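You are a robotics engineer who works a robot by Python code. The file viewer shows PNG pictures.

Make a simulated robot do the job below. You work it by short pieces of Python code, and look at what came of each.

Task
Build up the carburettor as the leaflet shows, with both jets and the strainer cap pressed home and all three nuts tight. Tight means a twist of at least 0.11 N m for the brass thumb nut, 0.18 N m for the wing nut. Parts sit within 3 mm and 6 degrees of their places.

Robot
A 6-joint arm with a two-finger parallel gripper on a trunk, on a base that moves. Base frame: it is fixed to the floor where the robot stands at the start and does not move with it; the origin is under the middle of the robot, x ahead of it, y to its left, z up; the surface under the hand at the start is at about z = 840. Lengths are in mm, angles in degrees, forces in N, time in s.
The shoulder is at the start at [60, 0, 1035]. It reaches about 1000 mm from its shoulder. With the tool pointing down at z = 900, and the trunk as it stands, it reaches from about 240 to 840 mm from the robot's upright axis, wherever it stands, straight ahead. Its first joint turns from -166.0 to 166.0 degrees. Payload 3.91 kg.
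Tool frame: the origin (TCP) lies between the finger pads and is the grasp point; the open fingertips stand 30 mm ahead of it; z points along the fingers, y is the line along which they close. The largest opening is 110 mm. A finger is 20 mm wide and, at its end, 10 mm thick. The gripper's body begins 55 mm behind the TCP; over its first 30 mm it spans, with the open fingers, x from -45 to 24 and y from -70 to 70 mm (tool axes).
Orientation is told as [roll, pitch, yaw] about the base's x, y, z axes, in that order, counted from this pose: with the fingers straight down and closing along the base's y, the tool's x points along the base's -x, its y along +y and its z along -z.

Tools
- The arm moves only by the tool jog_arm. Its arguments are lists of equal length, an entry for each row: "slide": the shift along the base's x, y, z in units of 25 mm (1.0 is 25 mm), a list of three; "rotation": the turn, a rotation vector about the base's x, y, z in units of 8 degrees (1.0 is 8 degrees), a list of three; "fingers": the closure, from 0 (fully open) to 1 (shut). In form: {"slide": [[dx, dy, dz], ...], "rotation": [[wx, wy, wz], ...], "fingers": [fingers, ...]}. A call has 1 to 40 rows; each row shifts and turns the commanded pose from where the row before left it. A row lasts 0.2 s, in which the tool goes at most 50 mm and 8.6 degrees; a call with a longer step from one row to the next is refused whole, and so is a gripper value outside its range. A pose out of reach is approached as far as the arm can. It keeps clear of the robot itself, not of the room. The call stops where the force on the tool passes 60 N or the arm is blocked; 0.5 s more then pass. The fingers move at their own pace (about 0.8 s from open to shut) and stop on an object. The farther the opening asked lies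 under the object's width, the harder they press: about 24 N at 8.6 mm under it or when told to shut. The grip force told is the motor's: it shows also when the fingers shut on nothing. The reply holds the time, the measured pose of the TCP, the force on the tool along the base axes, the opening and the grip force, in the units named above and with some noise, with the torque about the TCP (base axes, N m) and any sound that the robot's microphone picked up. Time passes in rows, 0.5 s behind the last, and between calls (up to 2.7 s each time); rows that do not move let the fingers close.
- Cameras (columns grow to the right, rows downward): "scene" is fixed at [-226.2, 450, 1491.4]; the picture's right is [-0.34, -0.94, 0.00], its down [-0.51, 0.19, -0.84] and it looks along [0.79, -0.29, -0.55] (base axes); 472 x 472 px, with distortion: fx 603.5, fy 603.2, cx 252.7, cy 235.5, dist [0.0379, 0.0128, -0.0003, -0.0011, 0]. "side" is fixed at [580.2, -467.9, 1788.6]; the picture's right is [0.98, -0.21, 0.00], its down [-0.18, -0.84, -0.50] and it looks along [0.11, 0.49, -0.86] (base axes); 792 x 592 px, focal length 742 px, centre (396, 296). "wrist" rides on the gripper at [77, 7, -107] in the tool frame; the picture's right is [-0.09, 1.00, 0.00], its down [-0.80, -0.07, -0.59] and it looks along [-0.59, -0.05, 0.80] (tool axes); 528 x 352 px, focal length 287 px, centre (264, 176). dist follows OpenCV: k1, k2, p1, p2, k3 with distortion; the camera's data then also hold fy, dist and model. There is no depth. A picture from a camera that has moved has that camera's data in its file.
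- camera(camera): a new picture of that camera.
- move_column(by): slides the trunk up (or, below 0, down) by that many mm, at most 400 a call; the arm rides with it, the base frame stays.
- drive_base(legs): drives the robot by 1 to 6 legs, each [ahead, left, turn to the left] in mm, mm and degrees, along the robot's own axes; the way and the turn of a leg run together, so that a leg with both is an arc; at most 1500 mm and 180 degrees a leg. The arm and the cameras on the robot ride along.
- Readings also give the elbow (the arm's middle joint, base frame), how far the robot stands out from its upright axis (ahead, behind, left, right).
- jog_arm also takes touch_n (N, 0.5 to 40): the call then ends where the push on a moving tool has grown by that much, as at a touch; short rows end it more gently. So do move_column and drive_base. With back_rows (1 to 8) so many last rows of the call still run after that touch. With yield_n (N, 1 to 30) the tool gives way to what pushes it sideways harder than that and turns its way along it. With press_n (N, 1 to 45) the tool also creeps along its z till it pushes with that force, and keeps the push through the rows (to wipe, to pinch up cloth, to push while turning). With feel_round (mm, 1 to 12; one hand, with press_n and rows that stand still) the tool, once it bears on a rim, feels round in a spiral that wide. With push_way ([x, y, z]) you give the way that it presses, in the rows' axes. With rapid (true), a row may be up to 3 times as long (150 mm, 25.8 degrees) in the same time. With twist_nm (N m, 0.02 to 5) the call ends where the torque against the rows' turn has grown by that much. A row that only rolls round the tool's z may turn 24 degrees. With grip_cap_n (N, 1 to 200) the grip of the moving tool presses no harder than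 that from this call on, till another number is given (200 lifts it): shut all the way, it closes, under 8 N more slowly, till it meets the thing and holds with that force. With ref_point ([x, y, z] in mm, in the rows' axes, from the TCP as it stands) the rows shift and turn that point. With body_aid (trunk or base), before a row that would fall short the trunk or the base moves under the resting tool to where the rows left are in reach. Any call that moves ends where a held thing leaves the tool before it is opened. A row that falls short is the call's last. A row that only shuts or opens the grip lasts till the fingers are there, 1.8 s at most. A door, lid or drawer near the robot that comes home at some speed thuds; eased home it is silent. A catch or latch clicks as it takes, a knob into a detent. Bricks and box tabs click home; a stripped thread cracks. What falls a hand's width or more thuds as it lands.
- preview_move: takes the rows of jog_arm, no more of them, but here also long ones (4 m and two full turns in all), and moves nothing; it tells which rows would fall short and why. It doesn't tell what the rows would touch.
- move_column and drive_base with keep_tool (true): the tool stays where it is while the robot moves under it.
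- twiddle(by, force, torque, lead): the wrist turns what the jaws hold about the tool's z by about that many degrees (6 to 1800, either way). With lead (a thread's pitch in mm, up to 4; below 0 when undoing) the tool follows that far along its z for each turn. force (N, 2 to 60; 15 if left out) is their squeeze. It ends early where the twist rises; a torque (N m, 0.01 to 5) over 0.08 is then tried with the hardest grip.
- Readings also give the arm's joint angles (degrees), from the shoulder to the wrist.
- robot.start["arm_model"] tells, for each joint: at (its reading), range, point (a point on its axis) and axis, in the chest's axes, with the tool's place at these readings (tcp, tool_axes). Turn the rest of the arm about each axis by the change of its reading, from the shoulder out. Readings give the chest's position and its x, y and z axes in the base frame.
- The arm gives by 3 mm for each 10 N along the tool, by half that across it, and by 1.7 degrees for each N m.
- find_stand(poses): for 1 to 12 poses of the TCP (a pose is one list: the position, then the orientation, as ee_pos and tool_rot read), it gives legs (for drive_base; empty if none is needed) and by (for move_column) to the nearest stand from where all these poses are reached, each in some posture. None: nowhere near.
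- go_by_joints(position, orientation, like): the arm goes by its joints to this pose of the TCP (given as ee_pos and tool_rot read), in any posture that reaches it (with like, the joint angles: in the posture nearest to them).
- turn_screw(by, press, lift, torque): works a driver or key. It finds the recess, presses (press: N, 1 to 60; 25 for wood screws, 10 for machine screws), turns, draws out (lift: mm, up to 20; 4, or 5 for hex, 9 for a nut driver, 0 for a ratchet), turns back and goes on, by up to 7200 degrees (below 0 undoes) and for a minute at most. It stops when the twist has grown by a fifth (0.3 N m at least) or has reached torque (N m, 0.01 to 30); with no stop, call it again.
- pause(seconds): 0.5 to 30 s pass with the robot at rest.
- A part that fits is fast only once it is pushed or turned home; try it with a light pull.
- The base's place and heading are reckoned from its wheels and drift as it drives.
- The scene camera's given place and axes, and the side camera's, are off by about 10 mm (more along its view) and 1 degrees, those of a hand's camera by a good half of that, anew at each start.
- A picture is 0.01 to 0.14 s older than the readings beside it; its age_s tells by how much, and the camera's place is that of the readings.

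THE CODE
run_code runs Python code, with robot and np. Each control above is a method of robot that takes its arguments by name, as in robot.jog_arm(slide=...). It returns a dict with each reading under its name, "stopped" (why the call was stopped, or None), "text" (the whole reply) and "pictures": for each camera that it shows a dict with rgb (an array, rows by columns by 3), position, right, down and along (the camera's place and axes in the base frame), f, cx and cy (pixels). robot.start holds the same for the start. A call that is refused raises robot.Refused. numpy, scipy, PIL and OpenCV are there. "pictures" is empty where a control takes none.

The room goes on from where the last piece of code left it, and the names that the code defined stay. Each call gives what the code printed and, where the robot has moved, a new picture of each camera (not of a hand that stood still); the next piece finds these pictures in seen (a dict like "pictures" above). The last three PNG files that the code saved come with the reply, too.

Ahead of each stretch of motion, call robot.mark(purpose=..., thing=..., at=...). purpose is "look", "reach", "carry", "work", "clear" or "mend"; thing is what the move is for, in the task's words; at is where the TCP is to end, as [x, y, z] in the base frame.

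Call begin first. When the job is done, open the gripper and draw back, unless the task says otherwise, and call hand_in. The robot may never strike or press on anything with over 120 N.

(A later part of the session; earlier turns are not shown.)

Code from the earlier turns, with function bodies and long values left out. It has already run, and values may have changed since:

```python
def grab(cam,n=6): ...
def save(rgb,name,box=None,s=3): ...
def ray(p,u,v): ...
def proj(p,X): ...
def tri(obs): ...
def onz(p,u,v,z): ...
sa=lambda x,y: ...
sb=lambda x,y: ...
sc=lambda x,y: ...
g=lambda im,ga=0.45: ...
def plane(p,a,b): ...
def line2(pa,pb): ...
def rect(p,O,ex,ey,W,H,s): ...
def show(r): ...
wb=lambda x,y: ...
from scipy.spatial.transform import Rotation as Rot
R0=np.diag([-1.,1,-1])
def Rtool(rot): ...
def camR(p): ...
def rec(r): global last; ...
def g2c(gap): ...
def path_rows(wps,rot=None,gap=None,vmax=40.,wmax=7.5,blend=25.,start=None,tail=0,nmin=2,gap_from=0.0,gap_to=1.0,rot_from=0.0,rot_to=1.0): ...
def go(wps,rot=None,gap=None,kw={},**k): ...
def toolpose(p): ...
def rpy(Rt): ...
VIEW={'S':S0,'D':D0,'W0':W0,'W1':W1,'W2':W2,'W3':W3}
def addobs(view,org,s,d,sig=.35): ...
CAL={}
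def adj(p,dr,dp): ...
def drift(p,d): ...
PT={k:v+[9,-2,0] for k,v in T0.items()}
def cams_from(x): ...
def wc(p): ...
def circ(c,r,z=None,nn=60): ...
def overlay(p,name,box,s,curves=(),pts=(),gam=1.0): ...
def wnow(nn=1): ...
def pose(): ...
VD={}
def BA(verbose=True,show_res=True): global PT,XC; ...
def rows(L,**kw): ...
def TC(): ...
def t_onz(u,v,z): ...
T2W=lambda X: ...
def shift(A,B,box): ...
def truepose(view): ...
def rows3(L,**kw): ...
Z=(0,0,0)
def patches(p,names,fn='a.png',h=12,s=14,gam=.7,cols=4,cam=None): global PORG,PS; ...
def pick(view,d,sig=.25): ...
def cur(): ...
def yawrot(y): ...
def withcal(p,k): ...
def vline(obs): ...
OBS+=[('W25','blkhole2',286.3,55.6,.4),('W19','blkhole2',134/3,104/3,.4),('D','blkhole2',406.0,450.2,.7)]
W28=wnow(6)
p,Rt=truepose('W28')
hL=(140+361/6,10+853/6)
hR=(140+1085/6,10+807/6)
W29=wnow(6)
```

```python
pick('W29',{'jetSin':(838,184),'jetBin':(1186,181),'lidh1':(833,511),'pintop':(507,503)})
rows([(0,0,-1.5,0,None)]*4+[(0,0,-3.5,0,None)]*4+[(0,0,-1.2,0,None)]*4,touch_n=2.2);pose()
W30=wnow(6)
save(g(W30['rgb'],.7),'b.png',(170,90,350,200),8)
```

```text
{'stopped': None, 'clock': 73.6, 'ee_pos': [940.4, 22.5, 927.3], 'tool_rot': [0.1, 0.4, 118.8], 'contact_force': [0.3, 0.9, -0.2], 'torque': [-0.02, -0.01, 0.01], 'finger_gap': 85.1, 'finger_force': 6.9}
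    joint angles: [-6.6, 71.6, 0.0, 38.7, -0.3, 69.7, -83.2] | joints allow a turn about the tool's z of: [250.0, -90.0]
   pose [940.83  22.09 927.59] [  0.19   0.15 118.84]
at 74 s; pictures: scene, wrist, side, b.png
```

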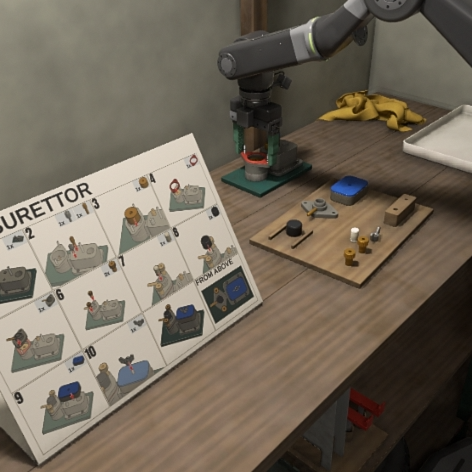

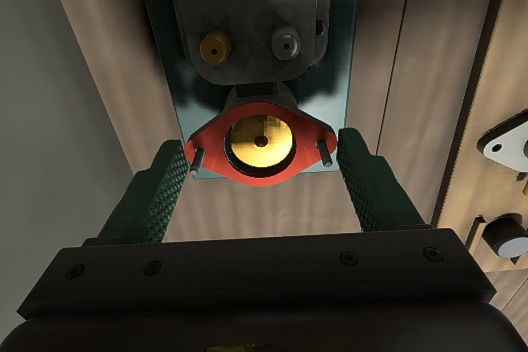

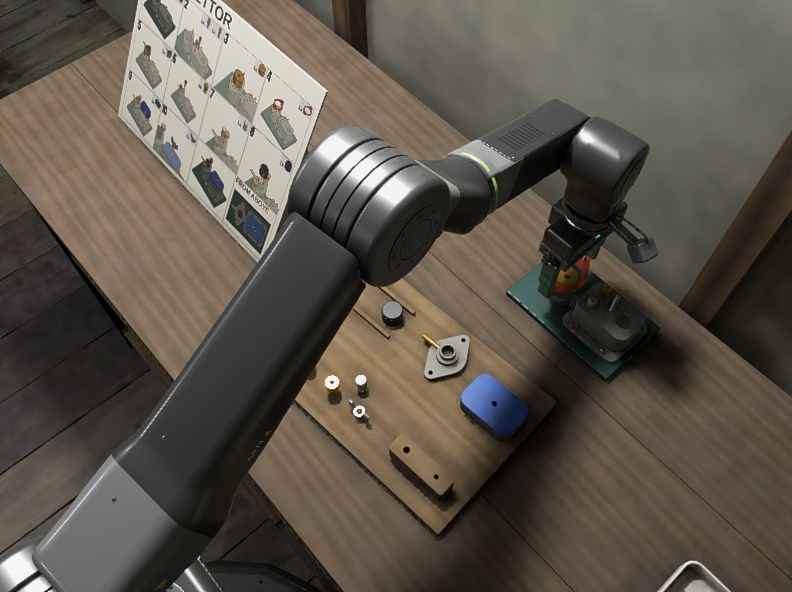

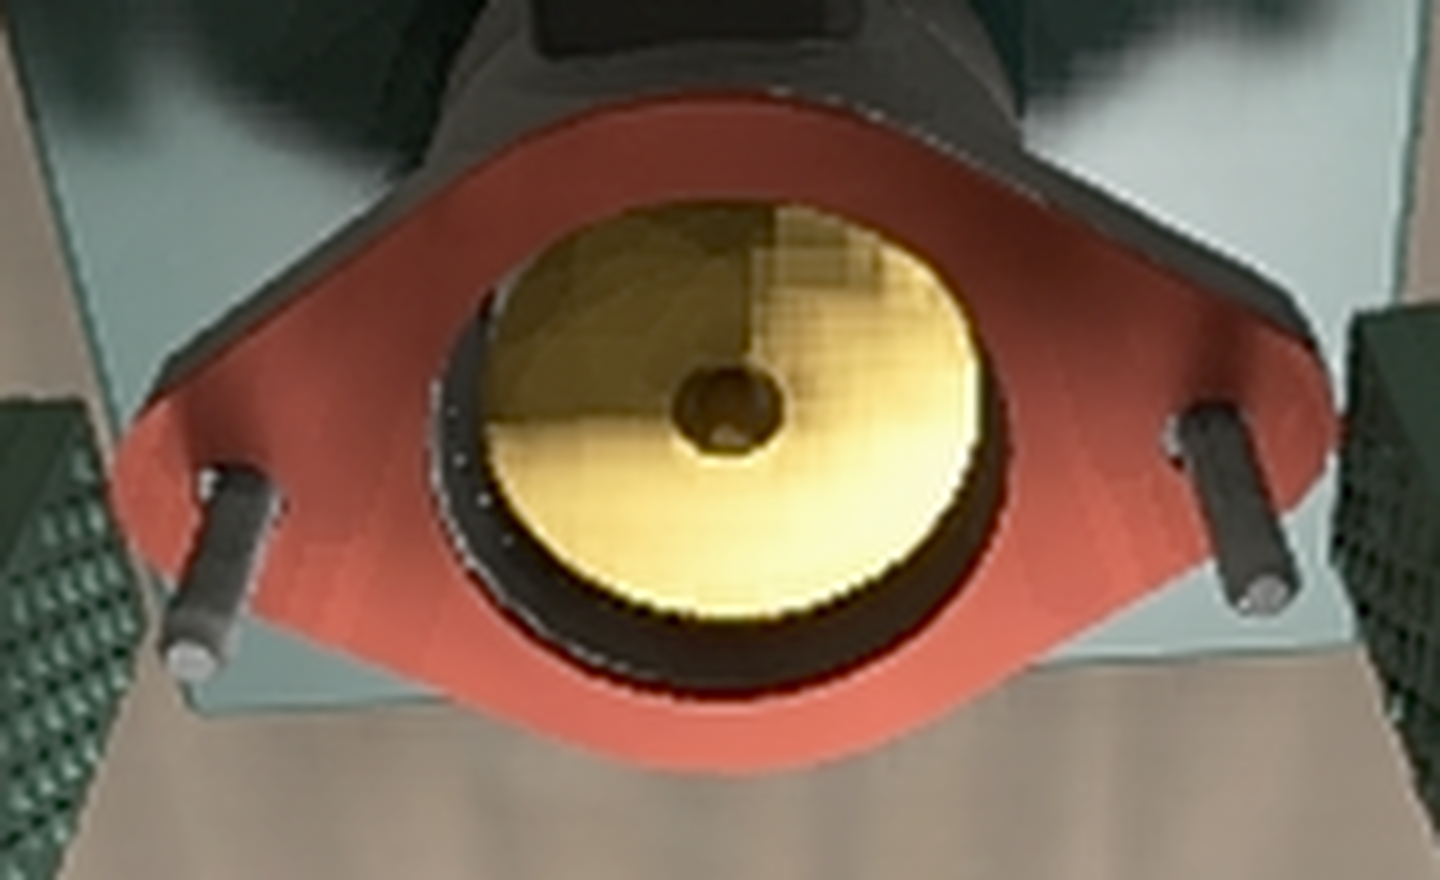

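```python
robot.mark(purpose='clear',thing='gasket',at=[941,22,970])
rows([(0,0,-.6,0,g2c(94)),(0,0,0,0,None)]);pose()
W31=wnow(6);VIEW['W31']=W31
save(g(W31['rgb'],.7),'b.png',(170,90,350,200),8)
lc=(PT['lidh1']+PT['lidh2'])/2;lv=PT['lidh1']-PT['lidh2'];ly=np.degrees(np.arctan2(lv[1],lv[0]));print(lc,ly,np.linalg.norm(lv),PT['lidtop'])
overlay(CAL['W3'],'a.png',(410,95,528,190),11,[circ(lc,14.5,861.3),circ(lc,14.5,869.3),circ(lc,10.5,869.3),circ(lc,10.5,877.6),circ(lc,9,877.6),circ(lc,26.5,852)],gam=.7)
```

```text
{'stopped': None, 'clock': 74.3, 'ee_pos': [941.9, 21.5, 926.8], 'tool_rot': [0.2, 0.3, 118.9], 'contact_force': [0.2, 0.4, 0.4], 'torque': [-0.03, 0.01, 0.04], 'finger_gap': 94.2, 'finger_force': 0.1}
    joint angles: [-6.6, 71.7, 0.0, 38.6, -0.3, 69.7, -83.2] | joints allow a turn about the tool's z of: [250.0, -90.0]
   pose [941.98  21.99 926.63] [  0.18   0.27 118.85]
[749.84783512 -46.98559475 861.39669776] 33.304701294953084 68.19336350637926 [749.61990454 -47.09898842 877.57276863]
at 74 s; pictures: scene, wrist, side, b.png, a.png
```

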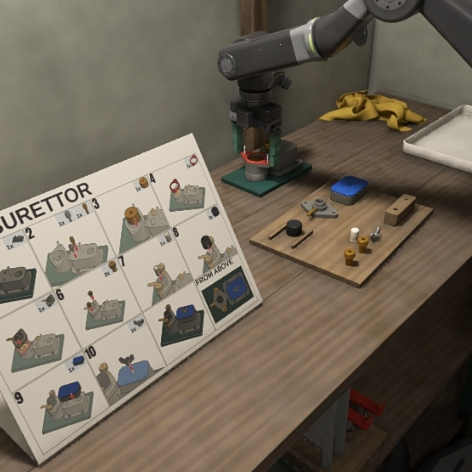

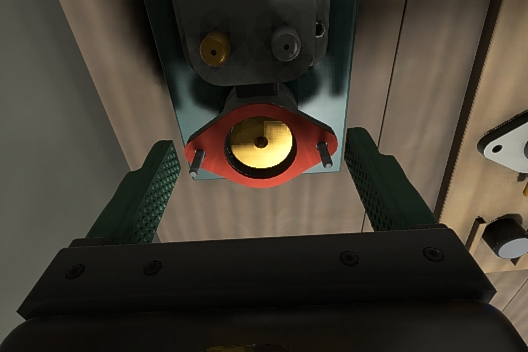

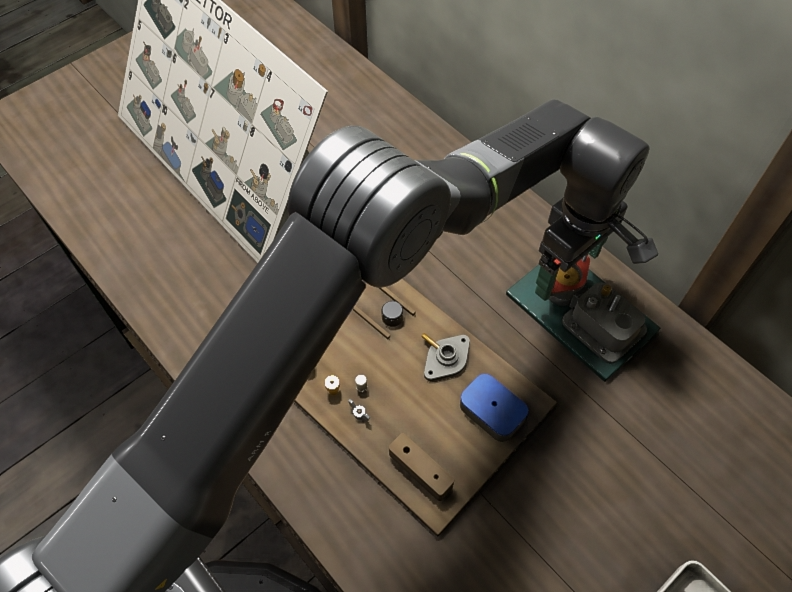

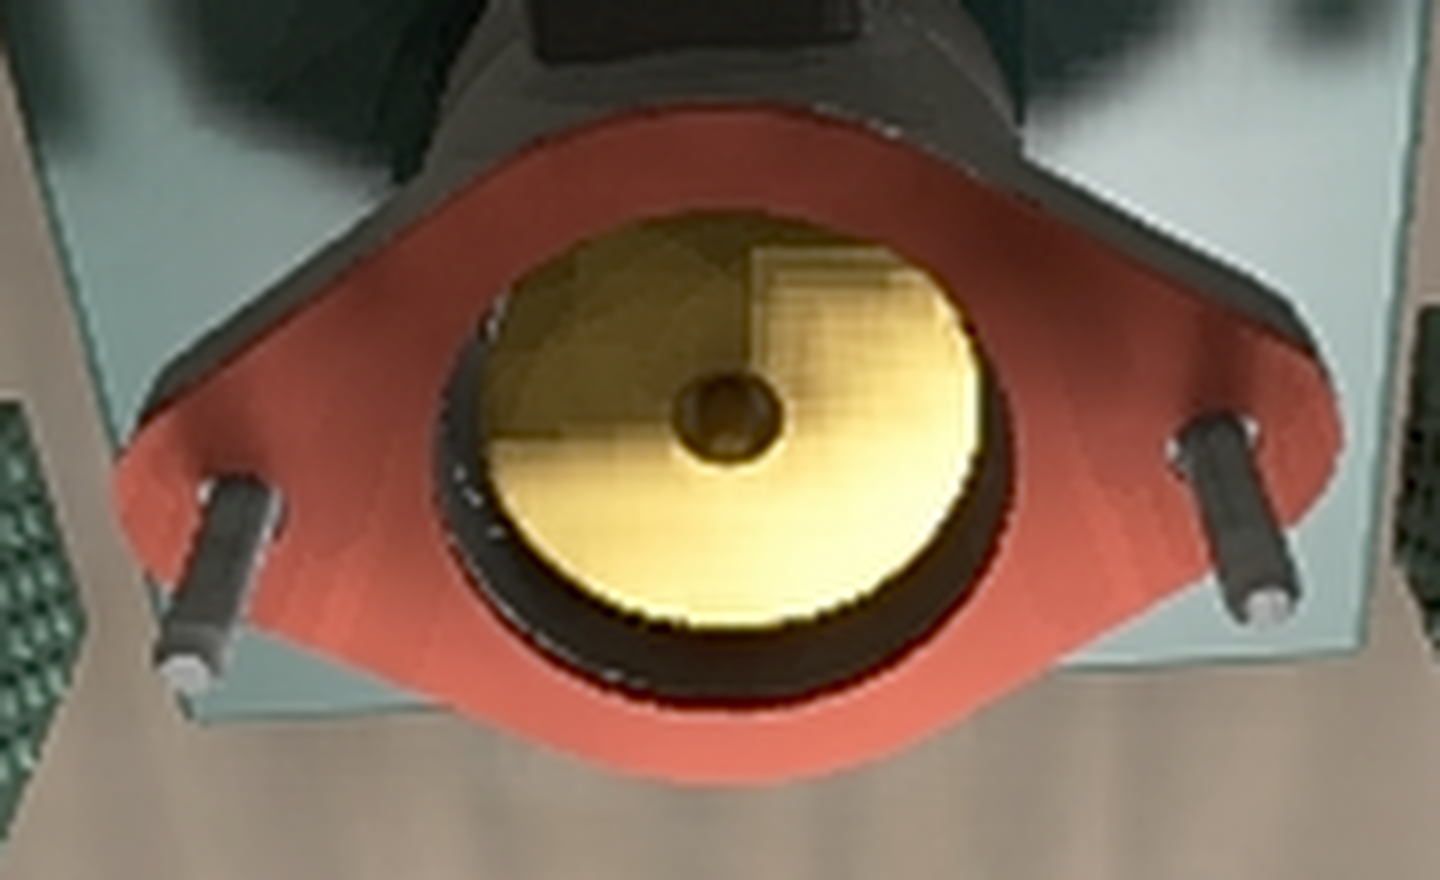

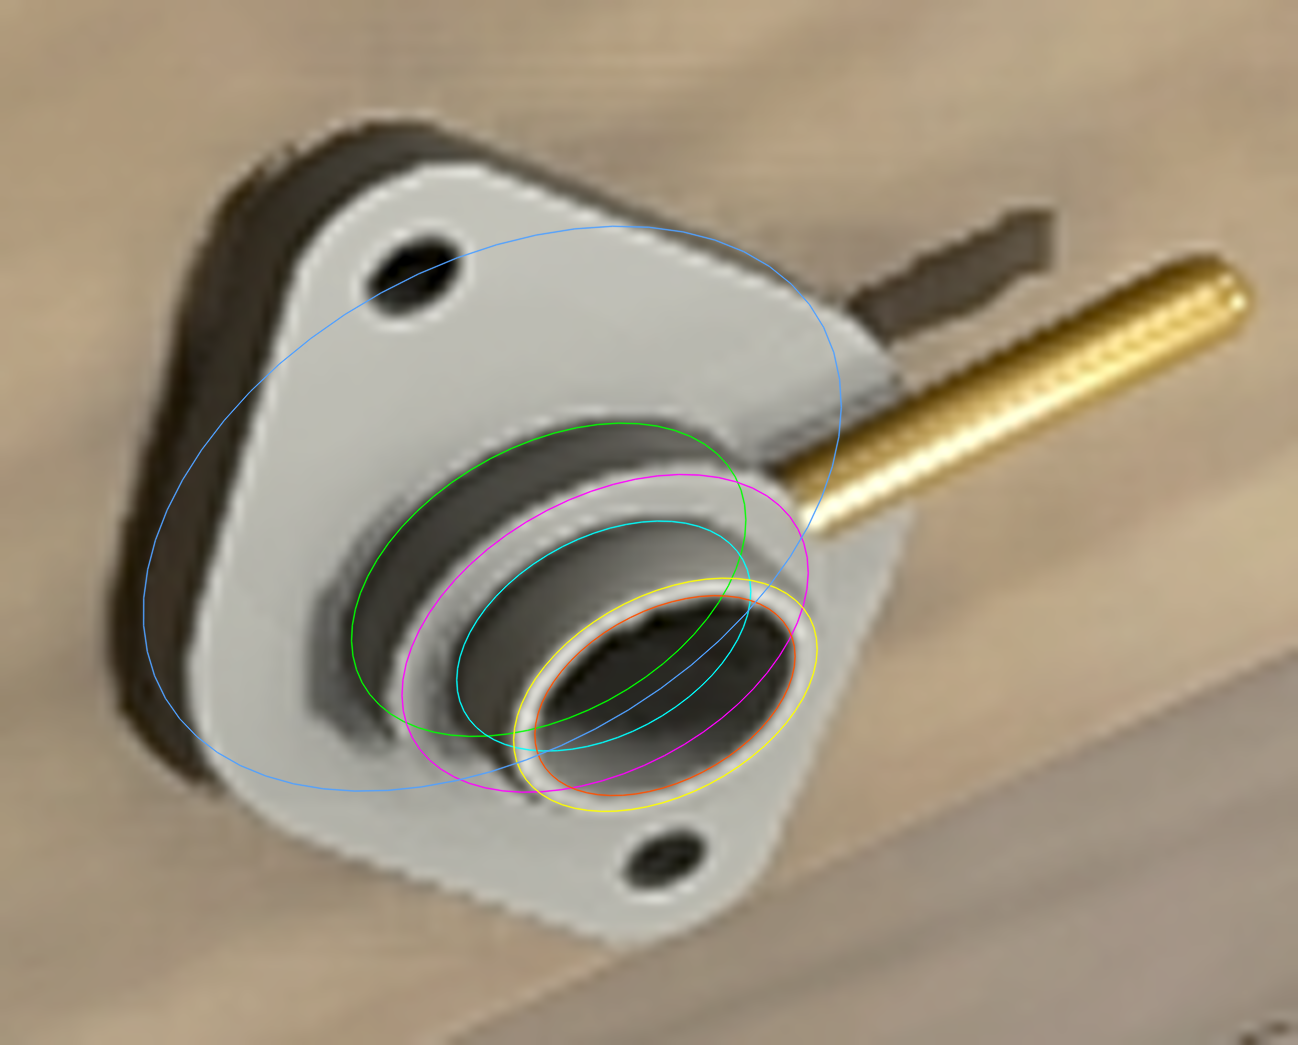

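```python
robot.mark(purpose='reach',thing='float chamber lid',at=[lc[0],lc[1],884])
p,_=cur()
go([[p[0],p[1],980],[lc[0]+.5,lc[1],965],[lc[0]+.5,lc[1],903]],rot=[.05,.05,ly+90],gap=99,blend=30,vmax=40,gap_from=.2,gap_to=.7,rot_from=.2,rot_to=.8);pose()
W32=wnow(6);VIEW['W32']=W32
save(g(W32['rgb'],.7),'b.png',(110,30,420,240),5)
patches(W32,['lidh1','lidh2','lidtop','cap','filter','strainer','tray_c1','nutB'],h=20,s=8)
```

```text
{'stopped': None, 'clock': 76.9, 'ee_pos': [747.8, -46.8, 904.6], 'tool_rot': [0.1, -0.3, 123.3], 'contact_force': [-0.6, -0.1, 0.4], 'torque': [-0.01, 0.04, -0.01], 'finger_gap': 98.1, 'finger_force': 0.1}
    joint angles: [-12.5, 53.8, 0.0, 85.9, 0.5, 40.3, -82.2] | joints allow a turn about the tool's z of: [250.0, -90.0]
   pose [747.96 -46.89 904.74] [  0.15  -0.41 123.19]
at 77 s; pictures: scene, wrist, side, b.png, a.png
```

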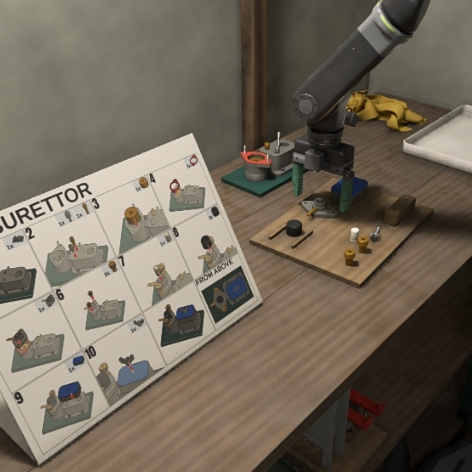

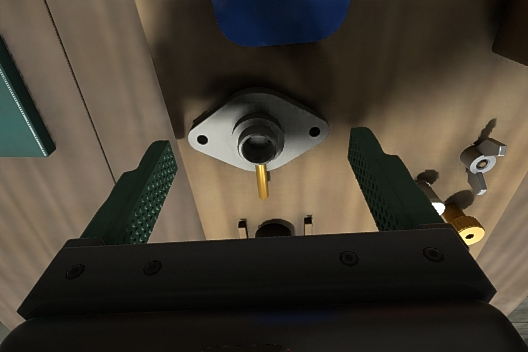

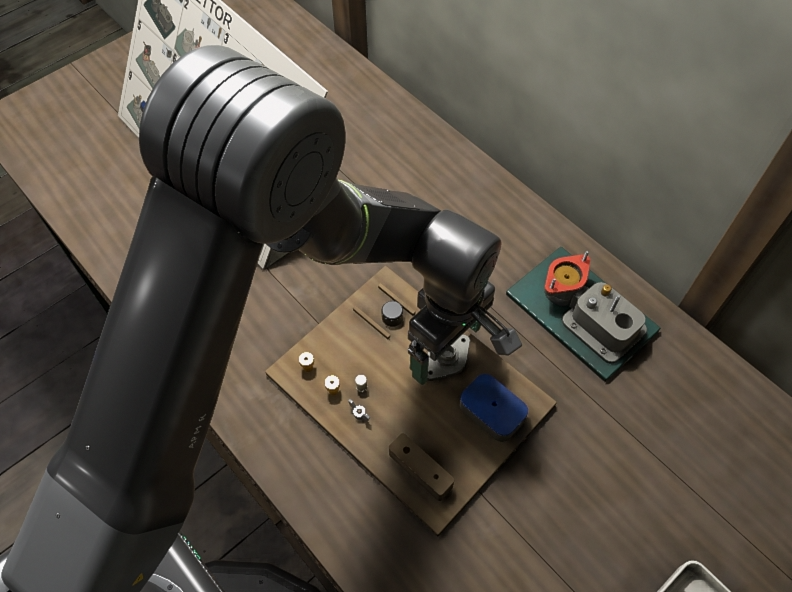

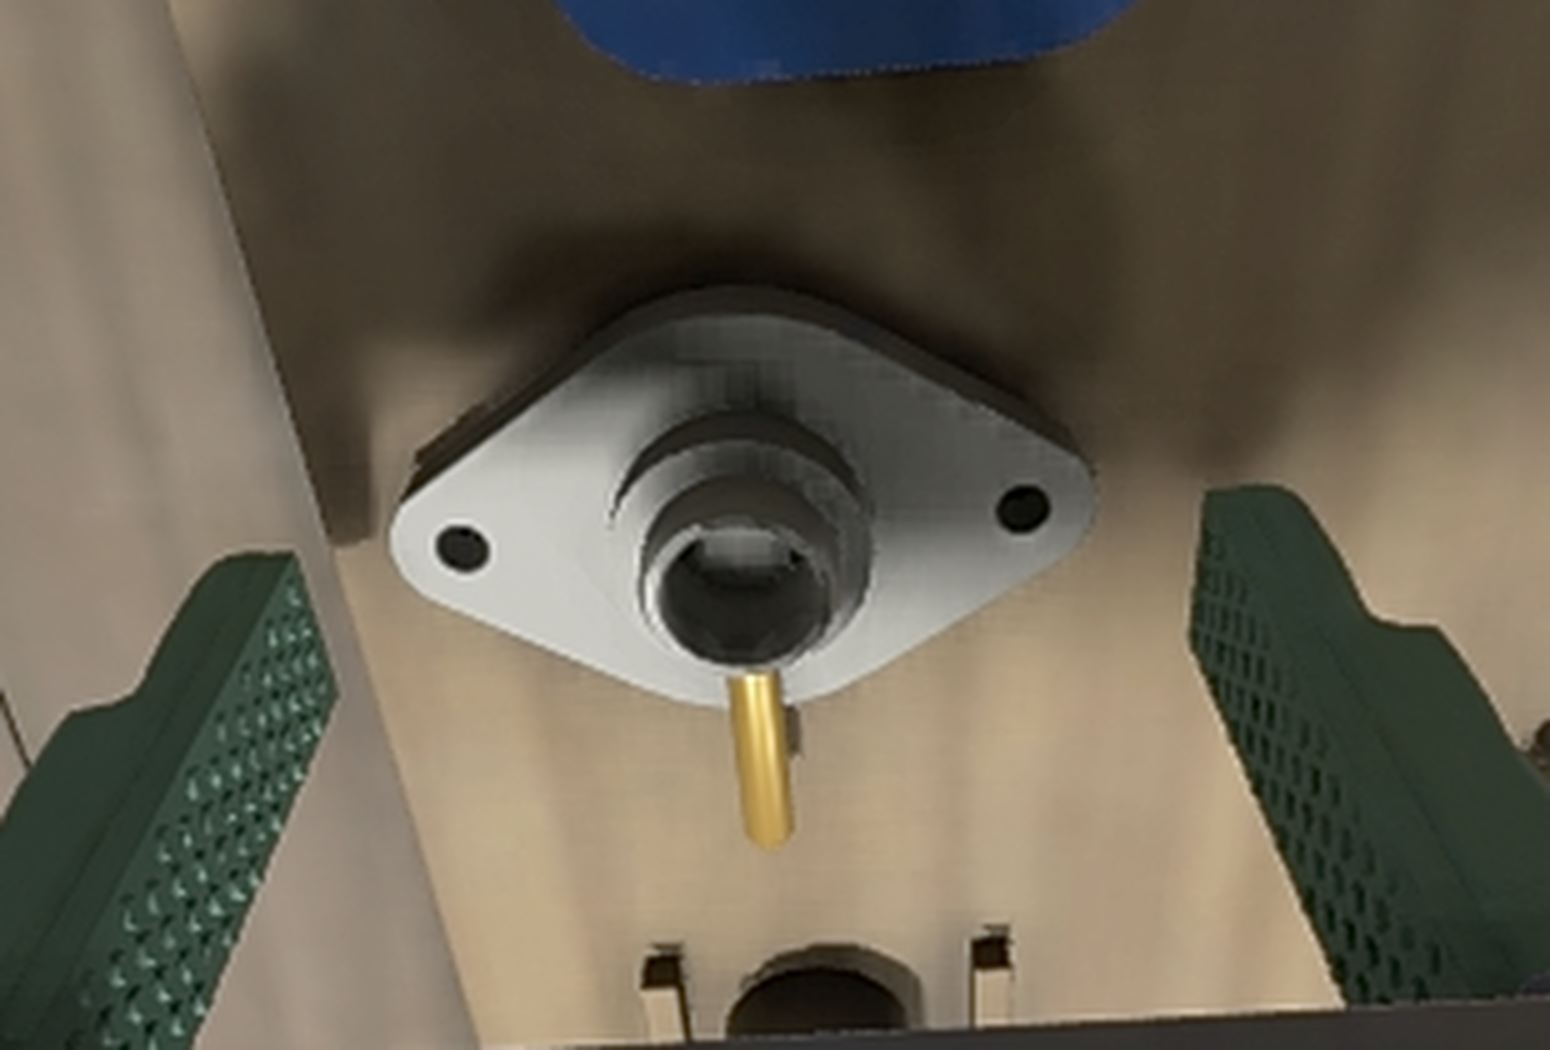

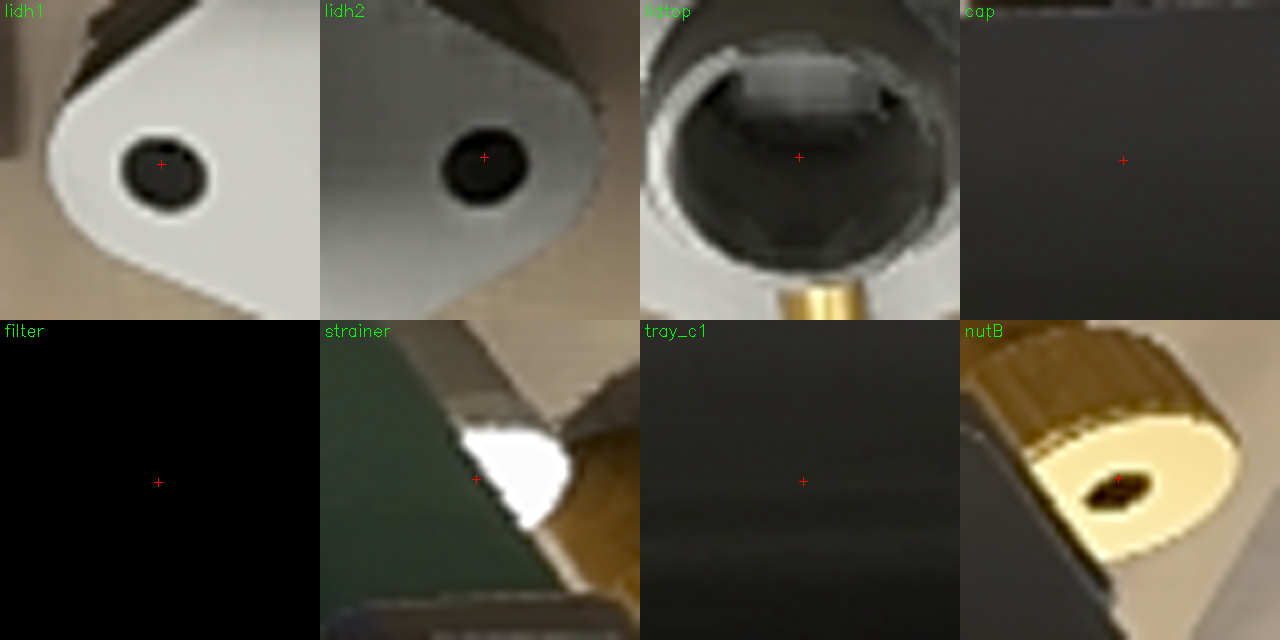

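```python
pick('W32',{'lidh1':(164,174),'lidh2':(485,167),'lidtop':(803,168),'nutB':(1117,492)})
OBS.append(('W32','pl1',48.5,156.5,.6))
BA(['lidh1','lidh2','lidtop','nutB'])
p,Rt=truepose('W32');print(p.round(2),rpy(Rt).round(2))
lc=(PT['lidh1']+PT['lidh2'])/2;lv=PT['lidh1']-PT['lidh2'];ly=np.degrees(np.arctan2(lv[1],lv[0]))
def tilt_to(Rt,yaw): return np.degrees(Rot.from_matrix(Rot.from_euler('z',yaw,degrees=True).as_matrix()@R0@Rt.T).as_rotvec())
d=np.array([lc[0],lc[1],884.3])-p;tl=tilt_to(Rt,ly+90);print(d.round(2),tl.round(2))
rows3([((d[0],d[1],-8),tl*[.7,.7,1],g2c(96)),((0,0,-8),Z,None),((0,0,d[2]+16),Z,None),(Z,Z,None),(Z,Z,1.0),(Z,Z,None),(Z,Z,None)],grip_cap_n=20);pose()
W33=wnow(6)
save(g(W33['rgb'],.7),'b.png',(140,80,390,230),6)
```

```text
mount [-0.14  0.49 -0.52  0.74 -2.61 -8.56] [0.07 0.06 0.07 0.22 0.41 0.56] drift [ 6.16 -5.18 -0.37 -0.53  0.24  0.05] fing [-0.77  1.09 -1.07 -0.02] cost 105.3 n 388
  res D pl1 [ 0.1 -1.2]
  res W1 pl1 [-1.5  0.1]
  res S float2 [-1.6  1.3]
lidh1 [778.2 -28.2 861.3] [0.4 0.3 0.5]
lidh2 [721.2 -65.7 861.3] [0.4 0.3 0.5]
lidtop [749.4 -47.1 877.5] [0.3 0.3 0.5]
nutB [587.7 -57.8 880.6] [0.4 0.4 0.5]
[748.4  -47.45 904.71] [ 9.0000e-02 -3.8000e-01  1.2323e+02]
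[  1.31   0.49 -20.41] [-0.27 -0.29  0.11]
{'stopped': None, 'clock': 78.9, 'ee_pos': [749.8, -46.1, 883.1], 'tool_rot': [0.3, 0.1, 123.4], 'contact_force': [-0.8, -0.4, -0.2], 'torque': [0.01, 0.01, -0.02], 'finger_gap': 84.7, 'finger_force': 18.7}
    mean force: [-0.15, -0.21, 0.09] | joint angles: [-12.6, 56.3, 0.0, 85.4, -0.1, 38.5, -81.7] | joints allow a turn about the tool's z of: [250.0, -90.0]
   pose [749.61 -46.24 883.68] [  0.33   0.   123.29]
at 79 s; pictures: scene, wrist, side, b.png
```

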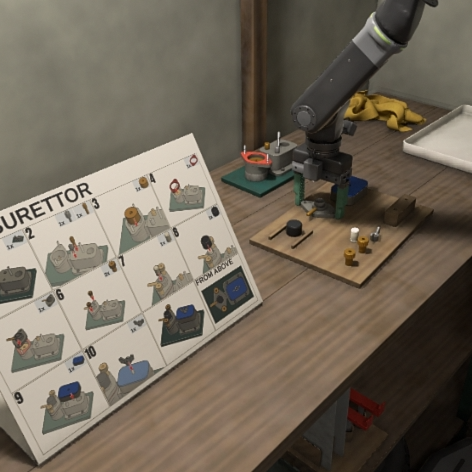

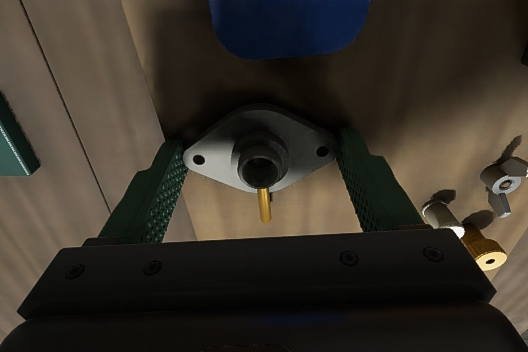

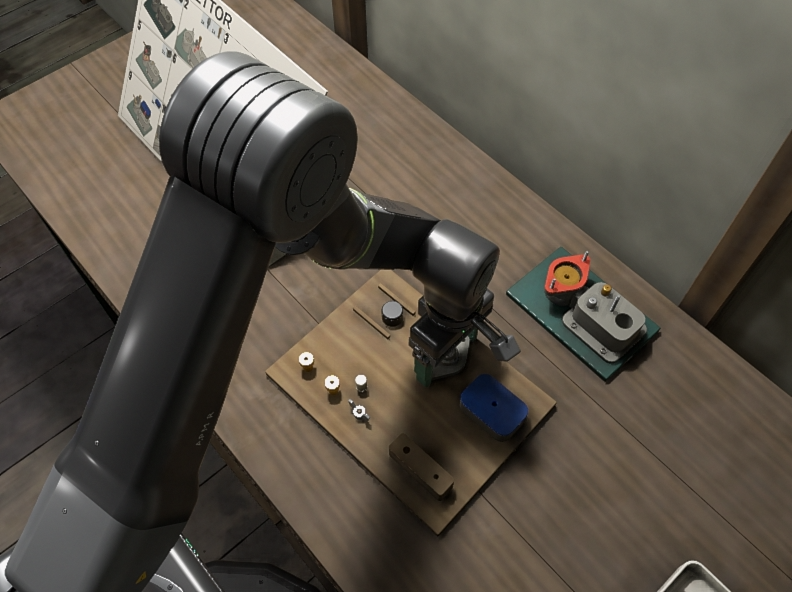

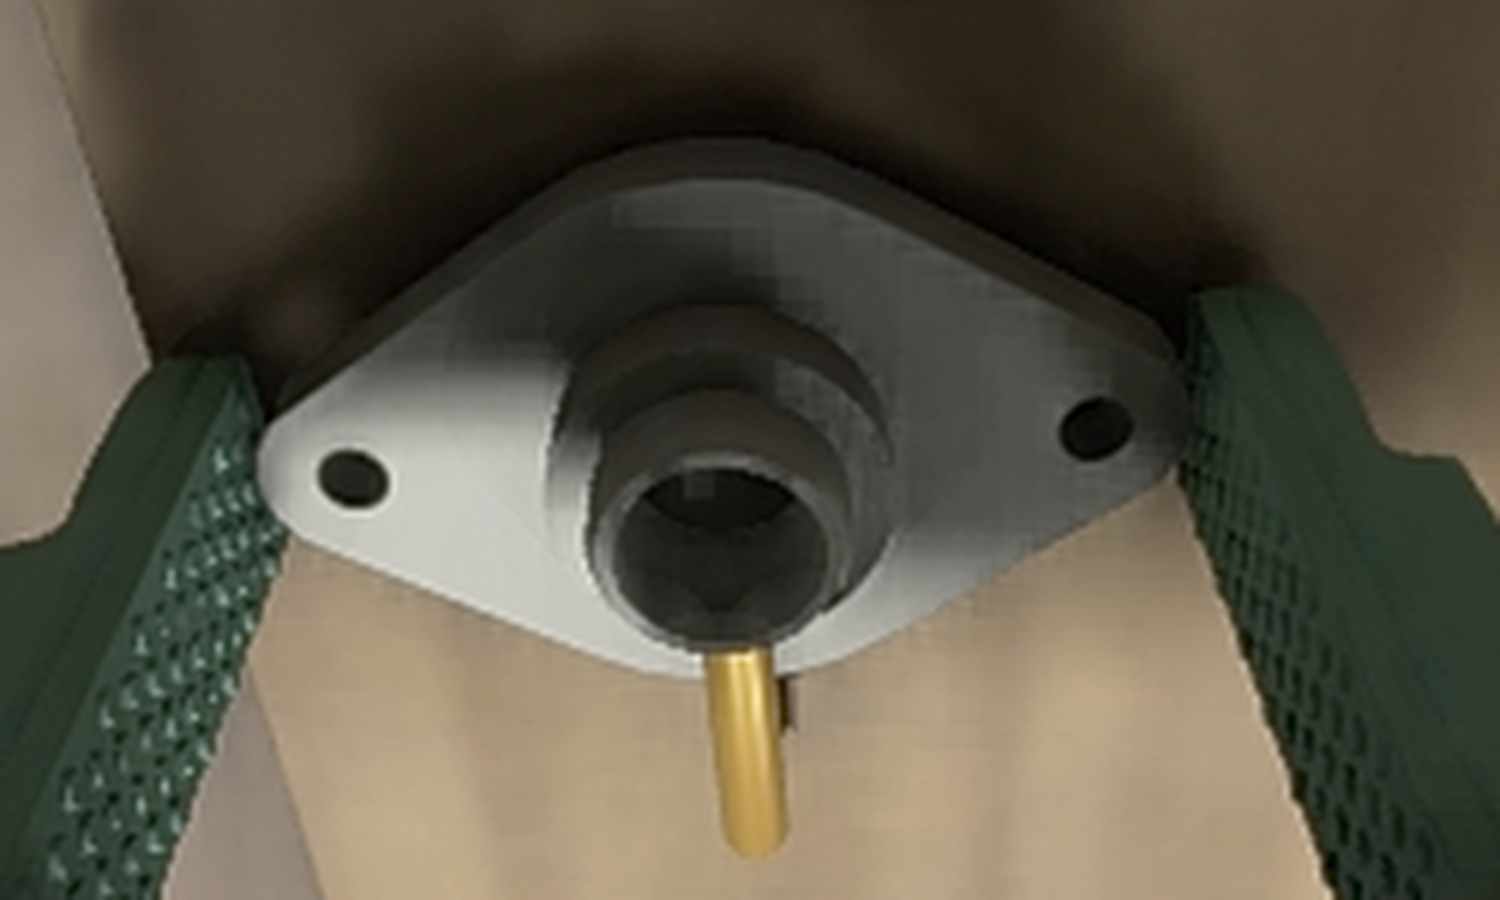

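```python
cen=(PT['studNtop']+PT['studFtop'])/2;sv=PT['studFtop']-PT['studNtop'];cy=np.degrees(np.arctan2(sv[1],sv[0]))
robot.mark(purpose='carry',thing='float chamber lid',at=[cen[0],cen[1],931])
p,_=cur()
go([[p[0],p[1],965],[cen[0]-10,cen[1]-4,990],[cen[0]-.7,cen[1]+.3,958]],rot=yawrot(cy+90),blend=30,vmax=32,rot_from=.2,rot_to=.85);pose()
W34=wnow(6);VIEW['W34']=W34
save(g(W34['rgb'],.7),'b.png',(140,0,390,230),6)
patches(W34,['jetSin','jetBin','bolt1','cap'],h=22,s=8)
```

```text
{'stopped': None, 'clock': 81.7, 'ee_pos': [942.6, 21.0, 956.1], 'tool_rot': [0.0, 0.2, 118.7], 'contact_force': [0.0, 0.7, -1.0], 'torque': [-0.02, -0.01, -0.01], 'finger_gap': 84.7, 'finger_force': 18.5}
    joint angles: [-6.4, 69.5, 0.0, 38.2, -0.2, 72.1, -83.4] | joints allow a turn about the tool's z of: [250.0, -90.0]
   pose [942.8   21.33 956.4 ] [8.0000e-02 1.4000e-01 1.1881e+02]
at 82 s; pictures: scene, wrist, side, b.png, a.png
```

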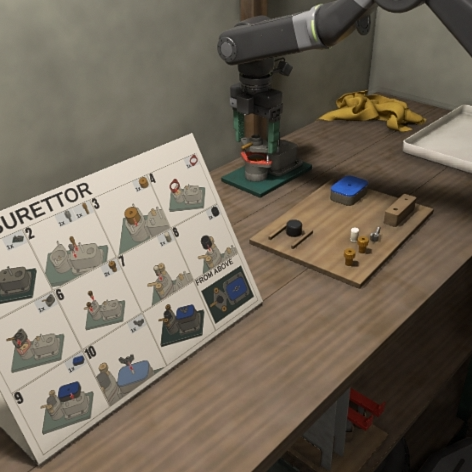

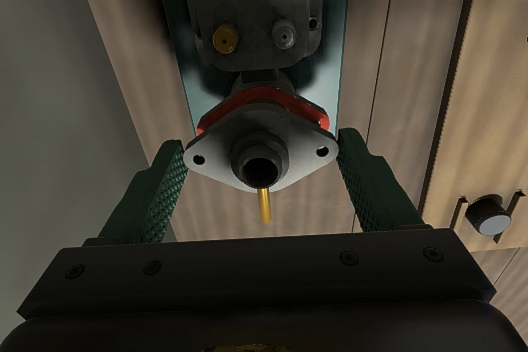

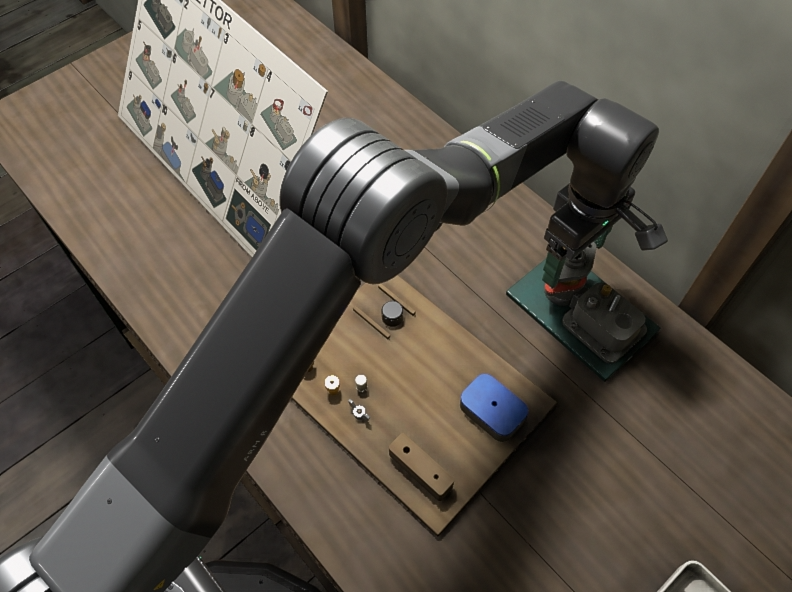

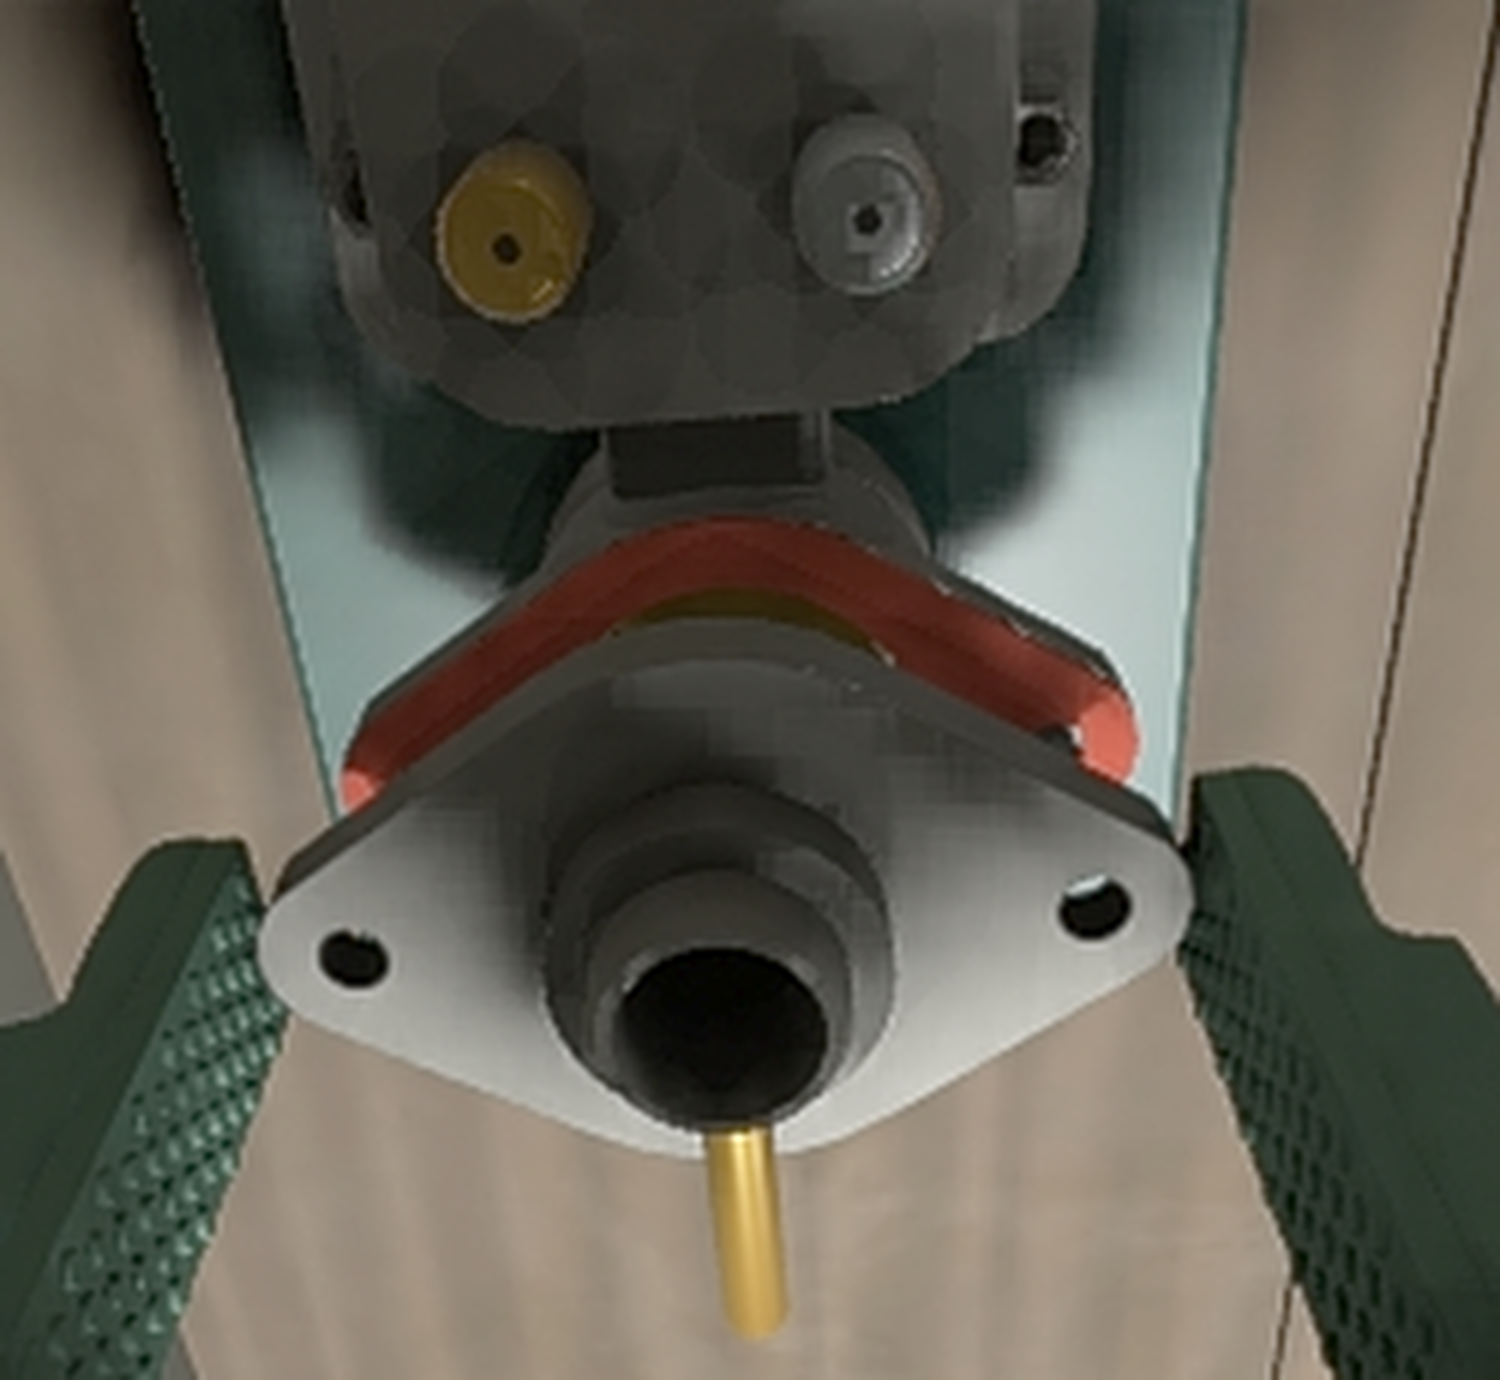

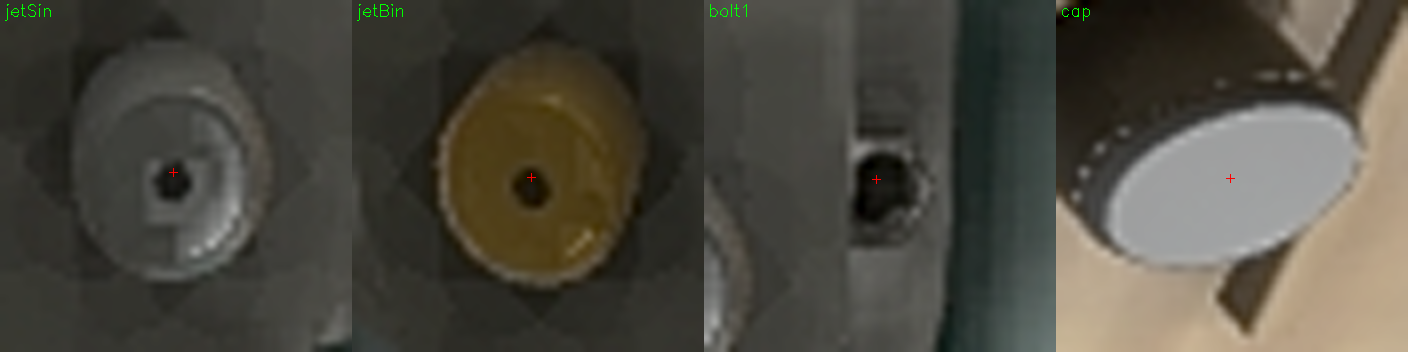

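```python
pick('W34',{'jetSin':(173,182),'jetBin':(532,189),'bolt1':(881,186),'cap':(1233,185)})
addobs('W31',(170,90),8,{'studFtop':(185,672),'studNtop':(1268,606),'pl2':(193,722),'pl1':(1362,648)},.3)
OBS+=[('W31','jetBin',213.7,52.0,.6),('W31','jetSin',286.8,47.0,.6)]
BA(['studNtop','studFtop','jetSin','jetBin'])
p,Rt=truepose('W34');print(p.round(2),rpy(Rt).round(2))
hL=(140+354/6,0+958/6);hR=(140+1095/6,908/6)
for zt in (22.2,23.0):
    a=t_onz(*hL,zt);b=t_onz(*hR,zt);print(zt,a.round(2),b.round(2),np.linalg.norm(a-b).round(2))
    print('  far',(PT['studFtop']-T2W([a[0],a[1],36])).round(2),'near',(PT['studNtop']-T2W([b[0],b[1],36])).round(2))
```

```text
mount [-0.15  0.45 -0.55  0.89 -2.67 -8.64] [0.07 0.06 0.06 0.21 0.39 0.56] drift [ 6.02 -4.83 -0.37 -0.63  0.34  0.05] fing [-0.76  1.11 -1.02  0.  ] cost 111.4 n 408
  res D pl1 [ 0.1 -1.1]
  res W1 pl1 [-1.6  0.1]
  res S float2 [-1.6  1.3]
studNtop [912.    4.9 919.9] [0.3 0.3 0.5]
studFtop [972.   37.6 919.8] [0.4 0.4 0.5]
jetSin [954.9 -34.5 912.3] [0.3 0.3 0.5]
jetBin [981.3 -20.2 912.7] [0.3 0.3 0.6]
[943.23  21.18 956.11] [5.000e-02 1.500e-01 1.188e+02]
22.2 [ -0.23 -34.    22.2 ] [ 0.07 33.95 22.2 ] 67.96
  far [-0.95 -0.08 -0.24] near [-1.51  0.22 -0.25]
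23.0 [ -0.74 -34.26  23.  ] [-0.44 34.11 23.  ] 68.37
  far [-0.93 -0.64 -0.23] near [-1.14 -0.15 -0.25]
at 82 s; pictures: none, as the robot has not moved
```

```python
print(truepose('W28')[0].round(2),truepose('W29')[0].round(2),truepose('W31')[0].round(2))
rows([(-.6,-.15,-2,-.4,None)]+[(0,0,-1.5,0,None)]*4+[(0,0,-3.5,0,None)]*4+[(0,0,-1.5,0,None)]*5,touch_n=4);pose()
W35=wnow(6);VIEW['W35']=W35
save(g(W35['rgb'],.7),'b.png',(140,20,390,230),6)
```

```text
[941.66  20.04 959.41] [941.07  21.92 951.78] [941.7   22.46 926.7 ]
{'stopped': "stopped in row 14: the force on the tool changed by as much as was asked; the commanded pose now lies on the row's line, as far along as the tool got", 'clock': 85.0, 'ee_pos': [941.3, 21.3, 931.8], 'tool_rot': [0.1, 0.2, 118.5], 'contact_force': [-1.6, 0.5, -1.0], 'torque': [0.01, 0.07, 0.08], 'finger_gap': 84.7, 'finger_force': 18.8}
    joint angles: [-6.5, 71.3, 0.0, 38.7, -0.2, 70.0, -83.0] | joints allow a turn about the tool's z of: [250.0, -90.0] | stopped in row 14: the force on the tool changed by as much as was asked; the commanded pose now lies on the row's line, as far along as the tool got
   pose [942.02  22.05 932.32] [1.1000e-01 9.0000e-02 1.1834e+02]
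at 85 s; pictures: scene, wrist, side, b.png
```

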